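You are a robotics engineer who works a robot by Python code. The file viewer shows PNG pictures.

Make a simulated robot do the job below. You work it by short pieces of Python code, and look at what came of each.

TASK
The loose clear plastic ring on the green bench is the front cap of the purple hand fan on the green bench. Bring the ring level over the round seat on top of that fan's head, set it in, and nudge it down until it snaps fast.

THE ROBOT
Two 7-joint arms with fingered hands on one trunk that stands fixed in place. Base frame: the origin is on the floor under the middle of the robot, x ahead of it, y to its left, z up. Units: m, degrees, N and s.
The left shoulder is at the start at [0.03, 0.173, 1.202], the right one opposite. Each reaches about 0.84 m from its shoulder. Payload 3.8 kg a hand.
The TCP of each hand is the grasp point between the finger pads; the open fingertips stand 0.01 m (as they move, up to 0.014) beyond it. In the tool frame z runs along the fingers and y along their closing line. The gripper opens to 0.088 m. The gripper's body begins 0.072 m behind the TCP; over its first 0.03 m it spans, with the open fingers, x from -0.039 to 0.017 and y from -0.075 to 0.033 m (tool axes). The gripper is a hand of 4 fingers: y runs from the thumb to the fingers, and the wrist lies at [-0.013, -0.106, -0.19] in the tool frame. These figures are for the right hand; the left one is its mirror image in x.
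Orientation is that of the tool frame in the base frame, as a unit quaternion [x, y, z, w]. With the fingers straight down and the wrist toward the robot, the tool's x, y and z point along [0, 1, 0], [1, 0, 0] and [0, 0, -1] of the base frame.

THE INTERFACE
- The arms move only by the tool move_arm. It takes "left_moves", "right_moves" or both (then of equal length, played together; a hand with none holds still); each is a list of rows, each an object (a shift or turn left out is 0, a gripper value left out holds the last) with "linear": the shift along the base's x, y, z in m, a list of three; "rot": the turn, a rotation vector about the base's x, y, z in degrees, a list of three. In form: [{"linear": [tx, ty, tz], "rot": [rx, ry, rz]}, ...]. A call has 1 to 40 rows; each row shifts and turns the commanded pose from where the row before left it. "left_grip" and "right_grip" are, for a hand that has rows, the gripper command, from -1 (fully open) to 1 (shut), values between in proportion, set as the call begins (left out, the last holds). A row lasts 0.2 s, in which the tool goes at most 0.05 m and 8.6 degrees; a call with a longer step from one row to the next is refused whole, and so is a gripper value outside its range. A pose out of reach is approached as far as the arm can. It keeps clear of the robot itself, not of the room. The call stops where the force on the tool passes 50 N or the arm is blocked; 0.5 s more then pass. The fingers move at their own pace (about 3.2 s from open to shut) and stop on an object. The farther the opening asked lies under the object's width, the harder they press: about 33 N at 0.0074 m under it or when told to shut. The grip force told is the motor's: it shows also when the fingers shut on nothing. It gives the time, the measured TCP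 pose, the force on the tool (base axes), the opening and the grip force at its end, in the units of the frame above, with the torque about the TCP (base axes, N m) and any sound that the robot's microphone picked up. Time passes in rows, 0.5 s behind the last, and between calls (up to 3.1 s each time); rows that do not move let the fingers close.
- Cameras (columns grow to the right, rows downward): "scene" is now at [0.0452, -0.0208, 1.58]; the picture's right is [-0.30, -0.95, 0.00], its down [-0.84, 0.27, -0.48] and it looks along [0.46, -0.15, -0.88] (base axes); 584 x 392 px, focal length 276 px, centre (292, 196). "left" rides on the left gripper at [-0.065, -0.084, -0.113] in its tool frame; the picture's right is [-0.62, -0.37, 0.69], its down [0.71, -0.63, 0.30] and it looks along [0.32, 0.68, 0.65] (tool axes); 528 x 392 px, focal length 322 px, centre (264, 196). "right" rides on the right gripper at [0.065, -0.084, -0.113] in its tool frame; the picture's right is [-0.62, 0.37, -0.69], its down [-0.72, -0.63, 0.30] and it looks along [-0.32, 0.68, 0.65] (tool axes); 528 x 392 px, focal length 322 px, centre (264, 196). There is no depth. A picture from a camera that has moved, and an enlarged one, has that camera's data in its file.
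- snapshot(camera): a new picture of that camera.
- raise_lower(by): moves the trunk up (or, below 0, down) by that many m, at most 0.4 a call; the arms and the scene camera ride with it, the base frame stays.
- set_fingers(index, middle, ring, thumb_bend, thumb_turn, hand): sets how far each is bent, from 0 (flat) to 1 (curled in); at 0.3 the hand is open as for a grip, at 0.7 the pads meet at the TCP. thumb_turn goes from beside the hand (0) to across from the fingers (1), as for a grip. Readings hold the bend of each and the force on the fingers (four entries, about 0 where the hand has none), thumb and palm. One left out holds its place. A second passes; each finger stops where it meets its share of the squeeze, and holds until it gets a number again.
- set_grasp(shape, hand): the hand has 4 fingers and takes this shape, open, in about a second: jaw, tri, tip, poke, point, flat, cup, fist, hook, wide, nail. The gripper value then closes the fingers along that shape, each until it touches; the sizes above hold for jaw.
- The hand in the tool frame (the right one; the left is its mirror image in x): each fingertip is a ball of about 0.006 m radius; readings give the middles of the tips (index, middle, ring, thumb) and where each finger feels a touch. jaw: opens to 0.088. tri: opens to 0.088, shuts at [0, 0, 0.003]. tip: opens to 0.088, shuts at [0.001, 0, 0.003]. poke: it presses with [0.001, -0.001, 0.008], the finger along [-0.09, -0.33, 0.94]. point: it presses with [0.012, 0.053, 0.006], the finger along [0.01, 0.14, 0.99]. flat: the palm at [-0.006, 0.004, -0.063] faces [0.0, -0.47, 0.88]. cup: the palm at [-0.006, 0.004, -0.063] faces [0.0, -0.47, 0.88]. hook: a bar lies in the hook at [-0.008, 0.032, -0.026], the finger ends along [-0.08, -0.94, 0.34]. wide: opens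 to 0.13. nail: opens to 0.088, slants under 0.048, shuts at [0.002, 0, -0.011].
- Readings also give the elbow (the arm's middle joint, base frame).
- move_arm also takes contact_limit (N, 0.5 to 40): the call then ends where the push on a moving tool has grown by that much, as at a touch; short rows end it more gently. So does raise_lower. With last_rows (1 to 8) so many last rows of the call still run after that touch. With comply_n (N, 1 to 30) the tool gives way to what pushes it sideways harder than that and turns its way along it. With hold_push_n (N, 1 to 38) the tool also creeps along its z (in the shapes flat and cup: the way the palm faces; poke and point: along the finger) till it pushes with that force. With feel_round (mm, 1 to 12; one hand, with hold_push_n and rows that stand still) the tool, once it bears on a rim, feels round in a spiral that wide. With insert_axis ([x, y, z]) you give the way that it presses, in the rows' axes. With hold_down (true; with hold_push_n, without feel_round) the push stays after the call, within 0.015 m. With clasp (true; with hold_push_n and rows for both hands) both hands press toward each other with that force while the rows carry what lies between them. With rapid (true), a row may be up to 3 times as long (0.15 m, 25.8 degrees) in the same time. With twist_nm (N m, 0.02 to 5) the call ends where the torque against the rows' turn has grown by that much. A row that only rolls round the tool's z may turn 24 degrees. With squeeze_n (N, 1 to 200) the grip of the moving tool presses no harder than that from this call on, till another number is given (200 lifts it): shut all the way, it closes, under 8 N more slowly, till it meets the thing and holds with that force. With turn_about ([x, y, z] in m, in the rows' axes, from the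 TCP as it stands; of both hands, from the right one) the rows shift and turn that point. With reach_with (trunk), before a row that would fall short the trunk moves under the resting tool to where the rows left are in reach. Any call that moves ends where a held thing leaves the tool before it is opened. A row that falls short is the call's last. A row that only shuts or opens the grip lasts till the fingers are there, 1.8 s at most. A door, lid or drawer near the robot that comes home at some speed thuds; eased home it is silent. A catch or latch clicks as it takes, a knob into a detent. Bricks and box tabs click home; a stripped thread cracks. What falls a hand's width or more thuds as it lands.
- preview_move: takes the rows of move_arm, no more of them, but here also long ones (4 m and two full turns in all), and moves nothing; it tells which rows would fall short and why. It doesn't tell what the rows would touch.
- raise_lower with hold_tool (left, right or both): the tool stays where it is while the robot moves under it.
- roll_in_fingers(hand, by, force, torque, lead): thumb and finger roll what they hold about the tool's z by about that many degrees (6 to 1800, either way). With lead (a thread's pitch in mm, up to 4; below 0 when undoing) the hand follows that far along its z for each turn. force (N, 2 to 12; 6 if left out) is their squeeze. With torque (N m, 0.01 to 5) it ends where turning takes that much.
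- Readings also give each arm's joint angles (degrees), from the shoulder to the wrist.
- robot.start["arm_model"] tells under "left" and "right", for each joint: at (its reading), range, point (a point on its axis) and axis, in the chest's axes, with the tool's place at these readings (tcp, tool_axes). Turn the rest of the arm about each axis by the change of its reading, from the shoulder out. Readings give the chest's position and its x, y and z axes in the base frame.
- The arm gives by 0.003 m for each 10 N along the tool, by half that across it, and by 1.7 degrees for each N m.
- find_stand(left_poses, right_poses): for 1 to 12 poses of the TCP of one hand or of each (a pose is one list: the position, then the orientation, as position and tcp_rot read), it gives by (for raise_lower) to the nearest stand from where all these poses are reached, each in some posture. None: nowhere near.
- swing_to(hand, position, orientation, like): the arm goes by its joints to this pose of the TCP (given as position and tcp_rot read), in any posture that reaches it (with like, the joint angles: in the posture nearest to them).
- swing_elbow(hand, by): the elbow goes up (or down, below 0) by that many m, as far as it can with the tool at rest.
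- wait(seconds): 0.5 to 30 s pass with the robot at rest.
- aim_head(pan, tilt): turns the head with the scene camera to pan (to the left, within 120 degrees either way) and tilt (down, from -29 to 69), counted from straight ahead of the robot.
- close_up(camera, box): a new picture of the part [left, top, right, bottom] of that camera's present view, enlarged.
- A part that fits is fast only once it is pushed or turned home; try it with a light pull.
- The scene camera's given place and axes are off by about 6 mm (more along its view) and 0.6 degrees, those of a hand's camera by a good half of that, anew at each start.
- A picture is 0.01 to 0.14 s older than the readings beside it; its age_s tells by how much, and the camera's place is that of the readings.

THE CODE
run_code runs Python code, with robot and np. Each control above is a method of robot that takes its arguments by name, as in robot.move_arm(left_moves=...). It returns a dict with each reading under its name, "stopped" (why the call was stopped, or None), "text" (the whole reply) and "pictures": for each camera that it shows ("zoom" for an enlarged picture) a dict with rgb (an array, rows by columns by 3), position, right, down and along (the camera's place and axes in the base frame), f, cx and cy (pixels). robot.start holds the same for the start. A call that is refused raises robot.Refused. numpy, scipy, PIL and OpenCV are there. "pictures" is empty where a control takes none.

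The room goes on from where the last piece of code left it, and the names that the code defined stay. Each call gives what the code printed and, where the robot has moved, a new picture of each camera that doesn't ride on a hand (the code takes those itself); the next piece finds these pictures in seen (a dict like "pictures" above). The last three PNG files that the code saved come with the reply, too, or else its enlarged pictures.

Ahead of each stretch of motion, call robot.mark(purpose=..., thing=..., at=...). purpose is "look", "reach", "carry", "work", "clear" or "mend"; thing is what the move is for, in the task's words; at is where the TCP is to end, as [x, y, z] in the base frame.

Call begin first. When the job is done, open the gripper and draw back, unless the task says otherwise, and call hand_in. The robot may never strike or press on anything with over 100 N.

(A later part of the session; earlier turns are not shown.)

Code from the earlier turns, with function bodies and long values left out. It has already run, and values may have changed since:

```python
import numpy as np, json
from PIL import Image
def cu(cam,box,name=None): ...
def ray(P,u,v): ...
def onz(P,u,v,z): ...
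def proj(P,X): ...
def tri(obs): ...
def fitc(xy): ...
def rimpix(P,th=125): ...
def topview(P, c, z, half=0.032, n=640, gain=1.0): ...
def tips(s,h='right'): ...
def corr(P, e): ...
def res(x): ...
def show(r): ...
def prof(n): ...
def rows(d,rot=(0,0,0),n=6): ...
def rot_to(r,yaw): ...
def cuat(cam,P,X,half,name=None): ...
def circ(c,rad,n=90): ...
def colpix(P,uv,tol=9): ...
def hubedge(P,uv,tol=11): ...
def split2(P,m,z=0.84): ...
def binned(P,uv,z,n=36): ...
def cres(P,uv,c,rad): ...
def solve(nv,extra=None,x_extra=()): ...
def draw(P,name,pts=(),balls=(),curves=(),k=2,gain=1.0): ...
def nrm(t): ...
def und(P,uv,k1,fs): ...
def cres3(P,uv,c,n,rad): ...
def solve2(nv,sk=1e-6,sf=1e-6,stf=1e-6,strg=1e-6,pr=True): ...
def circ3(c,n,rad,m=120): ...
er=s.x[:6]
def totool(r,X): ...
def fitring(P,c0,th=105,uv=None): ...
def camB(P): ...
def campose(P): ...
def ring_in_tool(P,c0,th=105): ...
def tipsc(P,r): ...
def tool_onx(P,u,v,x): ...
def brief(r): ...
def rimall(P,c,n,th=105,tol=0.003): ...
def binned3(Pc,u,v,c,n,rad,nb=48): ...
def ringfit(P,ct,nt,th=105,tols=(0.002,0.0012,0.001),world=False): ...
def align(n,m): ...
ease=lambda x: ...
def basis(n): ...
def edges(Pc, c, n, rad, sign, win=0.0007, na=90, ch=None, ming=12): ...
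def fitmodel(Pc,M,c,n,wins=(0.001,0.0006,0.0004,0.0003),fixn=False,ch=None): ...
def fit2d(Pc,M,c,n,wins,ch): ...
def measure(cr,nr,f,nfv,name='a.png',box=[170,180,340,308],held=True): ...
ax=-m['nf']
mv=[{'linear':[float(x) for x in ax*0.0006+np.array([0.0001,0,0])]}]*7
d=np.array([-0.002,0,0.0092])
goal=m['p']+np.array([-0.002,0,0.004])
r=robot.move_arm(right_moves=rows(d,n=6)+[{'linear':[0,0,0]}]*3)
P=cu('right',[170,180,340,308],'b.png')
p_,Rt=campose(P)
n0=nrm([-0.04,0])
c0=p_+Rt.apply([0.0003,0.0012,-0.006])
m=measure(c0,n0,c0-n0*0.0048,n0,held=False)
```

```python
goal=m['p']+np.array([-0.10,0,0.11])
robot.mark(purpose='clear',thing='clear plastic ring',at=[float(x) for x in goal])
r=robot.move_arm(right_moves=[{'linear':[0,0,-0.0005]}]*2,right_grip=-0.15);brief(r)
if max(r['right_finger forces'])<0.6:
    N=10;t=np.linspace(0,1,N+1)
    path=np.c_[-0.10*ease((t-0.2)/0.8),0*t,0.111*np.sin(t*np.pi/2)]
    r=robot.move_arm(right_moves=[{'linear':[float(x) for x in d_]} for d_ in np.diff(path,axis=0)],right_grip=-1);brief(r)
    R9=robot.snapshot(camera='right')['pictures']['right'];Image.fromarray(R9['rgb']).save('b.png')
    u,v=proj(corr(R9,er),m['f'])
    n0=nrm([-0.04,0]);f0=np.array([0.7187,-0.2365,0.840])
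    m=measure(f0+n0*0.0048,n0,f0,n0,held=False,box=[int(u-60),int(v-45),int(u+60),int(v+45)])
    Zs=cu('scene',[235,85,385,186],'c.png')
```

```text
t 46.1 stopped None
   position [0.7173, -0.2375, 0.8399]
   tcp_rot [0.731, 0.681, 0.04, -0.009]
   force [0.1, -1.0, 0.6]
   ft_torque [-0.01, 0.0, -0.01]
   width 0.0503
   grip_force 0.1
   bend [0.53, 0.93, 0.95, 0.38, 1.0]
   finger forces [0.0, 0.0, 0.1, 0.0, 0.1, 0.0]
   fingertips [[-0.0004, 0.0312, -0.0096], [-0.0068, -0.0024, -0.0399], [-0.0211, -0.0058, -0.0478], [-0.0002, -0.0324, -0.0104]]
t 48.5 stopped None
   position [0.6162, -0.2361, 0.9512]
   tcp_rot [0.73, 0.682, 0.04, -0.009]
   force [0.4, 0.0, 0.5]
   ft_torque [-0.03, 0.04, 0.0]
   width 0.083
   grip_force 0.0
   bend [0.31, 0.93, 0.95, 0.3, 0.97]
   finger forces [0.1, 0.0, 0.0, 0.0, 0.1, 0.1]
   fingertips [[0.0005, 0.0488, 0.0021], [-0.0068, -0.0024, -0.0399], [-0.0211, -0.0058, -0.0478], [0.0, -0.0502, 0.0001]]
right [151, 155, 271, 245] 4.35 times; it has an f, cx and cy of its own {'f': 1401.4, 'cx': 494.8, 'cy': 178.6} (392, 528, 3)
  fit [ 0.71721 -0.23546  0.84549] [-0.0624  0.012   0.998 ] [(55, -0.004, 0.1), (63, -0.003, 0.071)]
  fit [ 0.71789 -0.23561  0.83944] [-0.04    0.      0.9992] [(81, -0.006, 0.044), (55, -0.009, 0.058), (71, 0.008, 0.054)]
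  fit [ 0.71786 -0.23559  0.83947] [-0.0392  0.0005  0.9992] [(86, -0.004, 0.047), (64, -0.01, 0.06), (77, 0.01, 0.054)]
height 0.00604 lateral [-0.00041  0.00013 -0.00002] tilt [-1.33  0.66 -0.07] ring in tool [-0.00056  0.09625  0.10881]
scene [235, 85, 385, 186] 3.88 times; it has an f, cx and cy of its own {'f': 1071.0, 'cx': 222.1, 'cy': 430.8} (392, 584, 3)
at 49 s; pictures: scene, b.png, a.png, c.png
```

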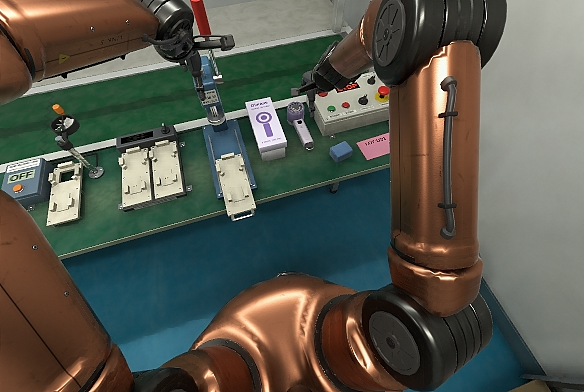

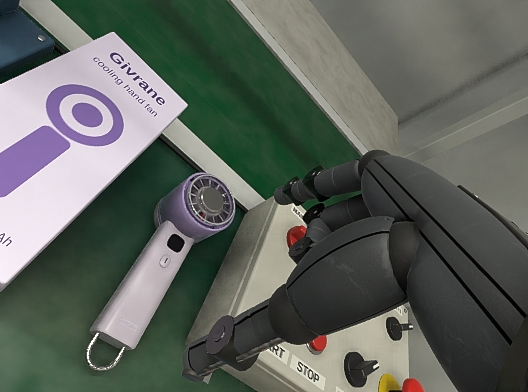

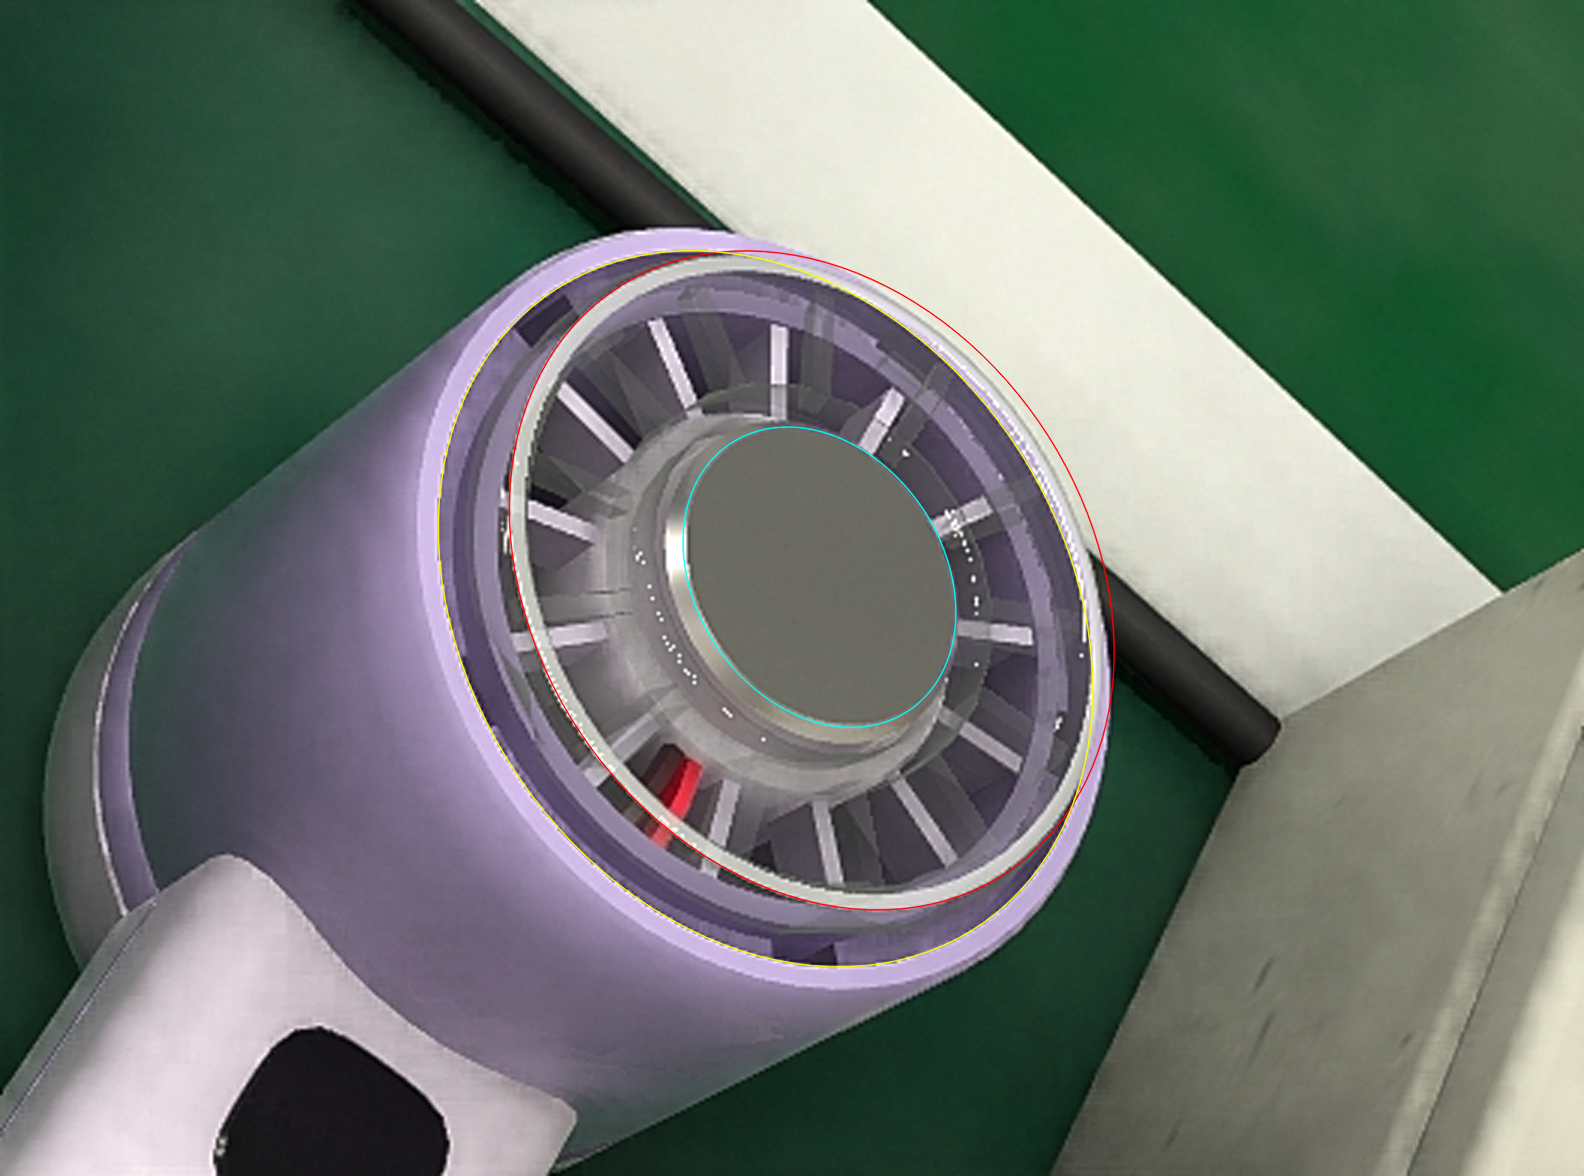

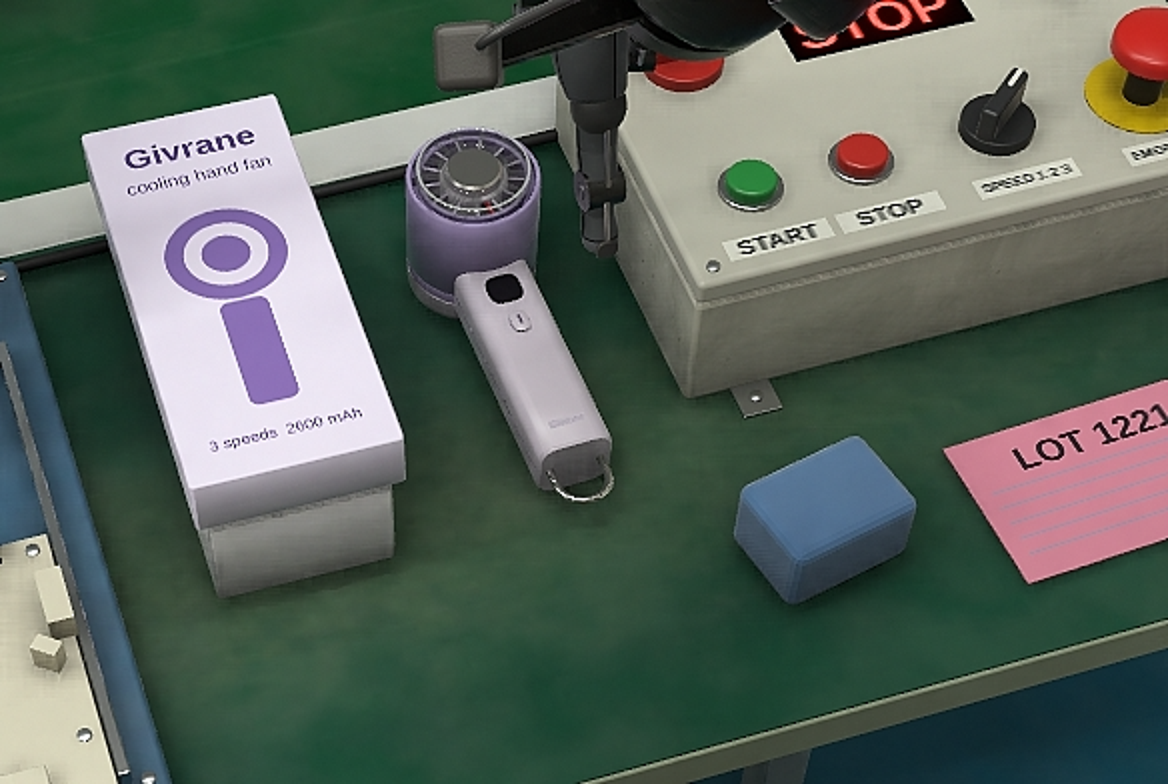

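```python
f0,n0=m['f'],m['nf']
for h0 in(0.0054,0.0042):
    m=measure(f0+n0*h0,n0,f0,n0,held=False,box=[int(u-44),int(v-33),int(u+44),int(v+33)])
```

```text
right [167, 167, 255, 233] 5.94 times; it has an f, cx and cy of its own {'f': 1911.0, 'cx': 578.8, 'cy': 172.2} (392, 528, 3)
  fit [ 0.71757 -0.23556  0.84431] [-0.0299 -0.0025  0.9996] [(86, -0.006, 0.065), (84, 0.011, 0.095)]
  fit [ 0.7178  -0.23558  0.83952] [-0.0392  0.0005  0.9992] [(83, -0.006, 0.042), (53, -0.009, 0.044), (73, 0.007, 0.052)]
  fit [ 0.71779 -0.23557  0.83953] [-0.0389  0.      0.9992] [(88, -0.005, 0.039), (63, -0.008, 0.047), (82, 0.013, 0.057)]
height 0.00478 lateral [-0.00003  0.00001 -0.     ] tilt [ 0.52 -0.14  0.02] ring in tool [-0.00072  0.09656  0.11   ]
right [167, 167, 255, 233] 5.94 times; it has an f, cx and cy of its own {'f': 1911.0, 'cx': 578.8, 'cy': 172.2} (392, 528, 3)
  fit [ 0.71761 -0.23558  0.84437] [-0.0359 -0.0007  0.9994] [(75, -0.003, 0.092), (86, 0.001, 0.049)]
  fit [ 0.7178  -0.23558  0.83952] [-0.0392  0.0005  0.9992] [(83, -0.005, 0.042), (53, -0.009, 0.045), (73, 0.007, 0.052)]
  fit [ 0.71779 -0.23557  0.83953] [-0.0389  0.0001  0.9992] [(87, -0.003, 0.04), (63, -0.009, 0.048), (81, 0.013, 0.056)]
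height 0.00483 lateral [ 0.00001 -0.00001  0.     ] tilt [ 0.17 -0.04  0.01] ring in tool [-0.00073  0.09661  0.10995]
at 49 s; pictures: a.png
```

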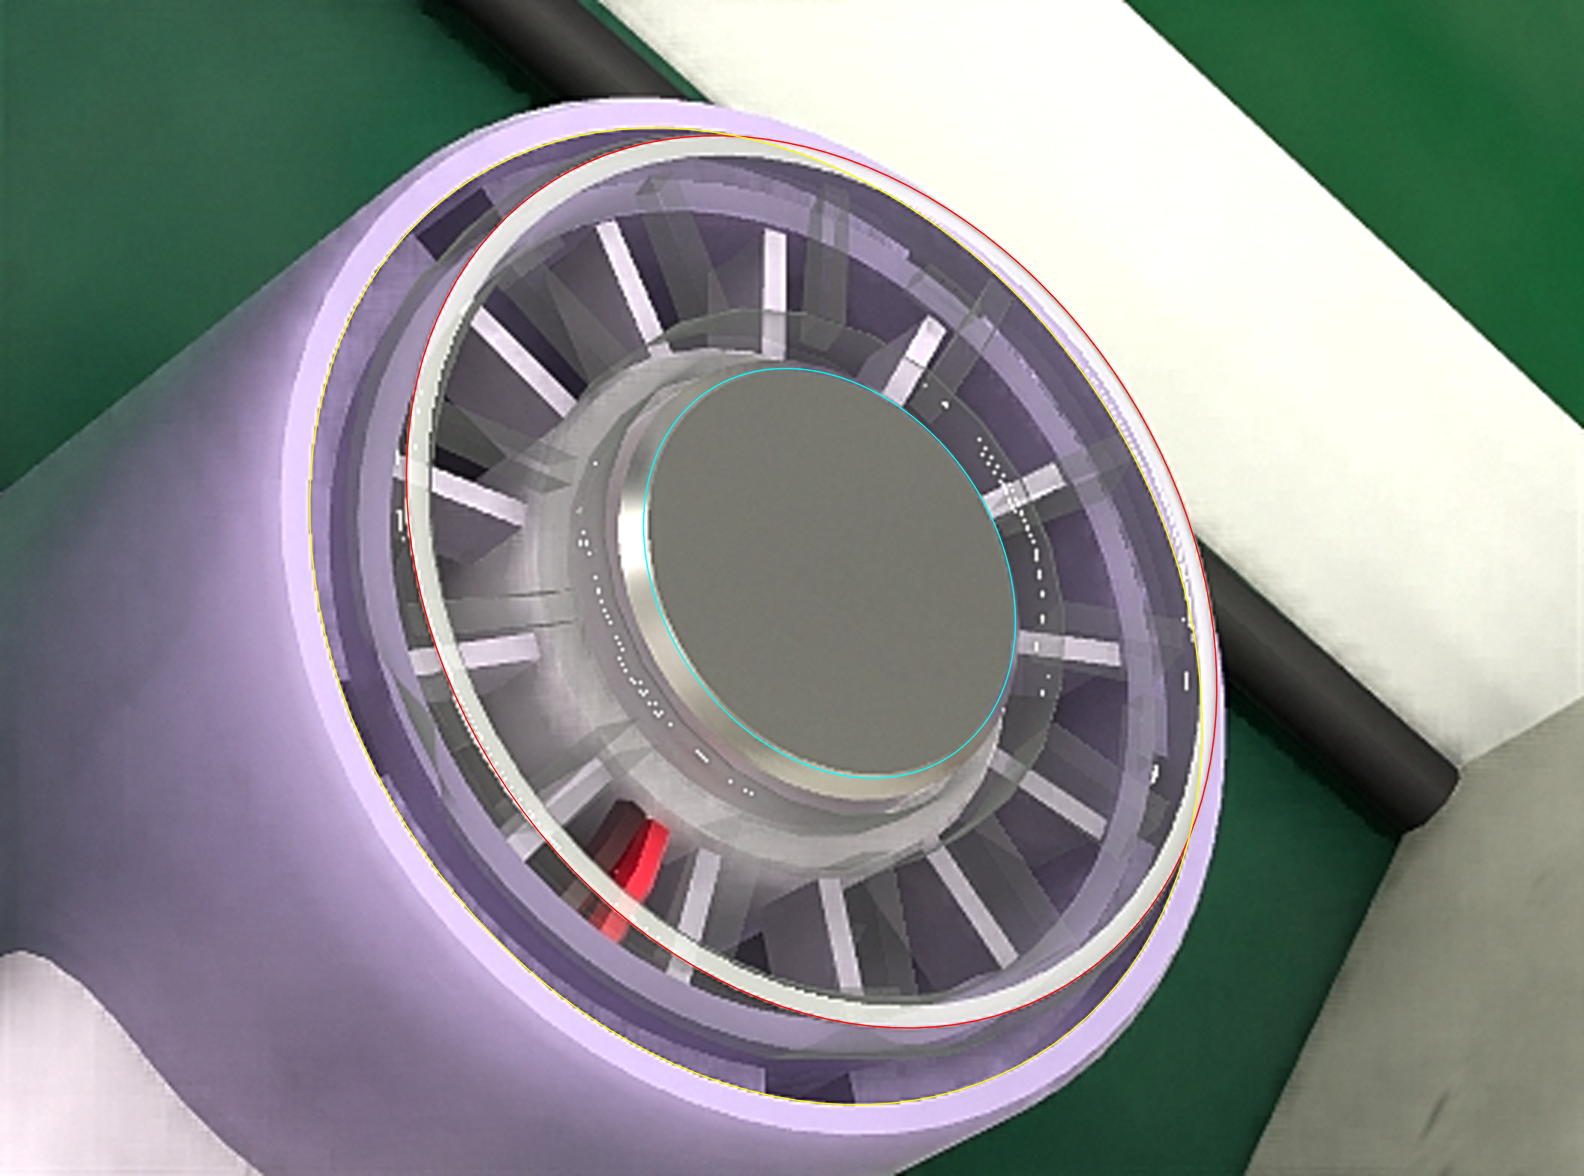

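Request:
hand_in()

```text
Handed in.
```

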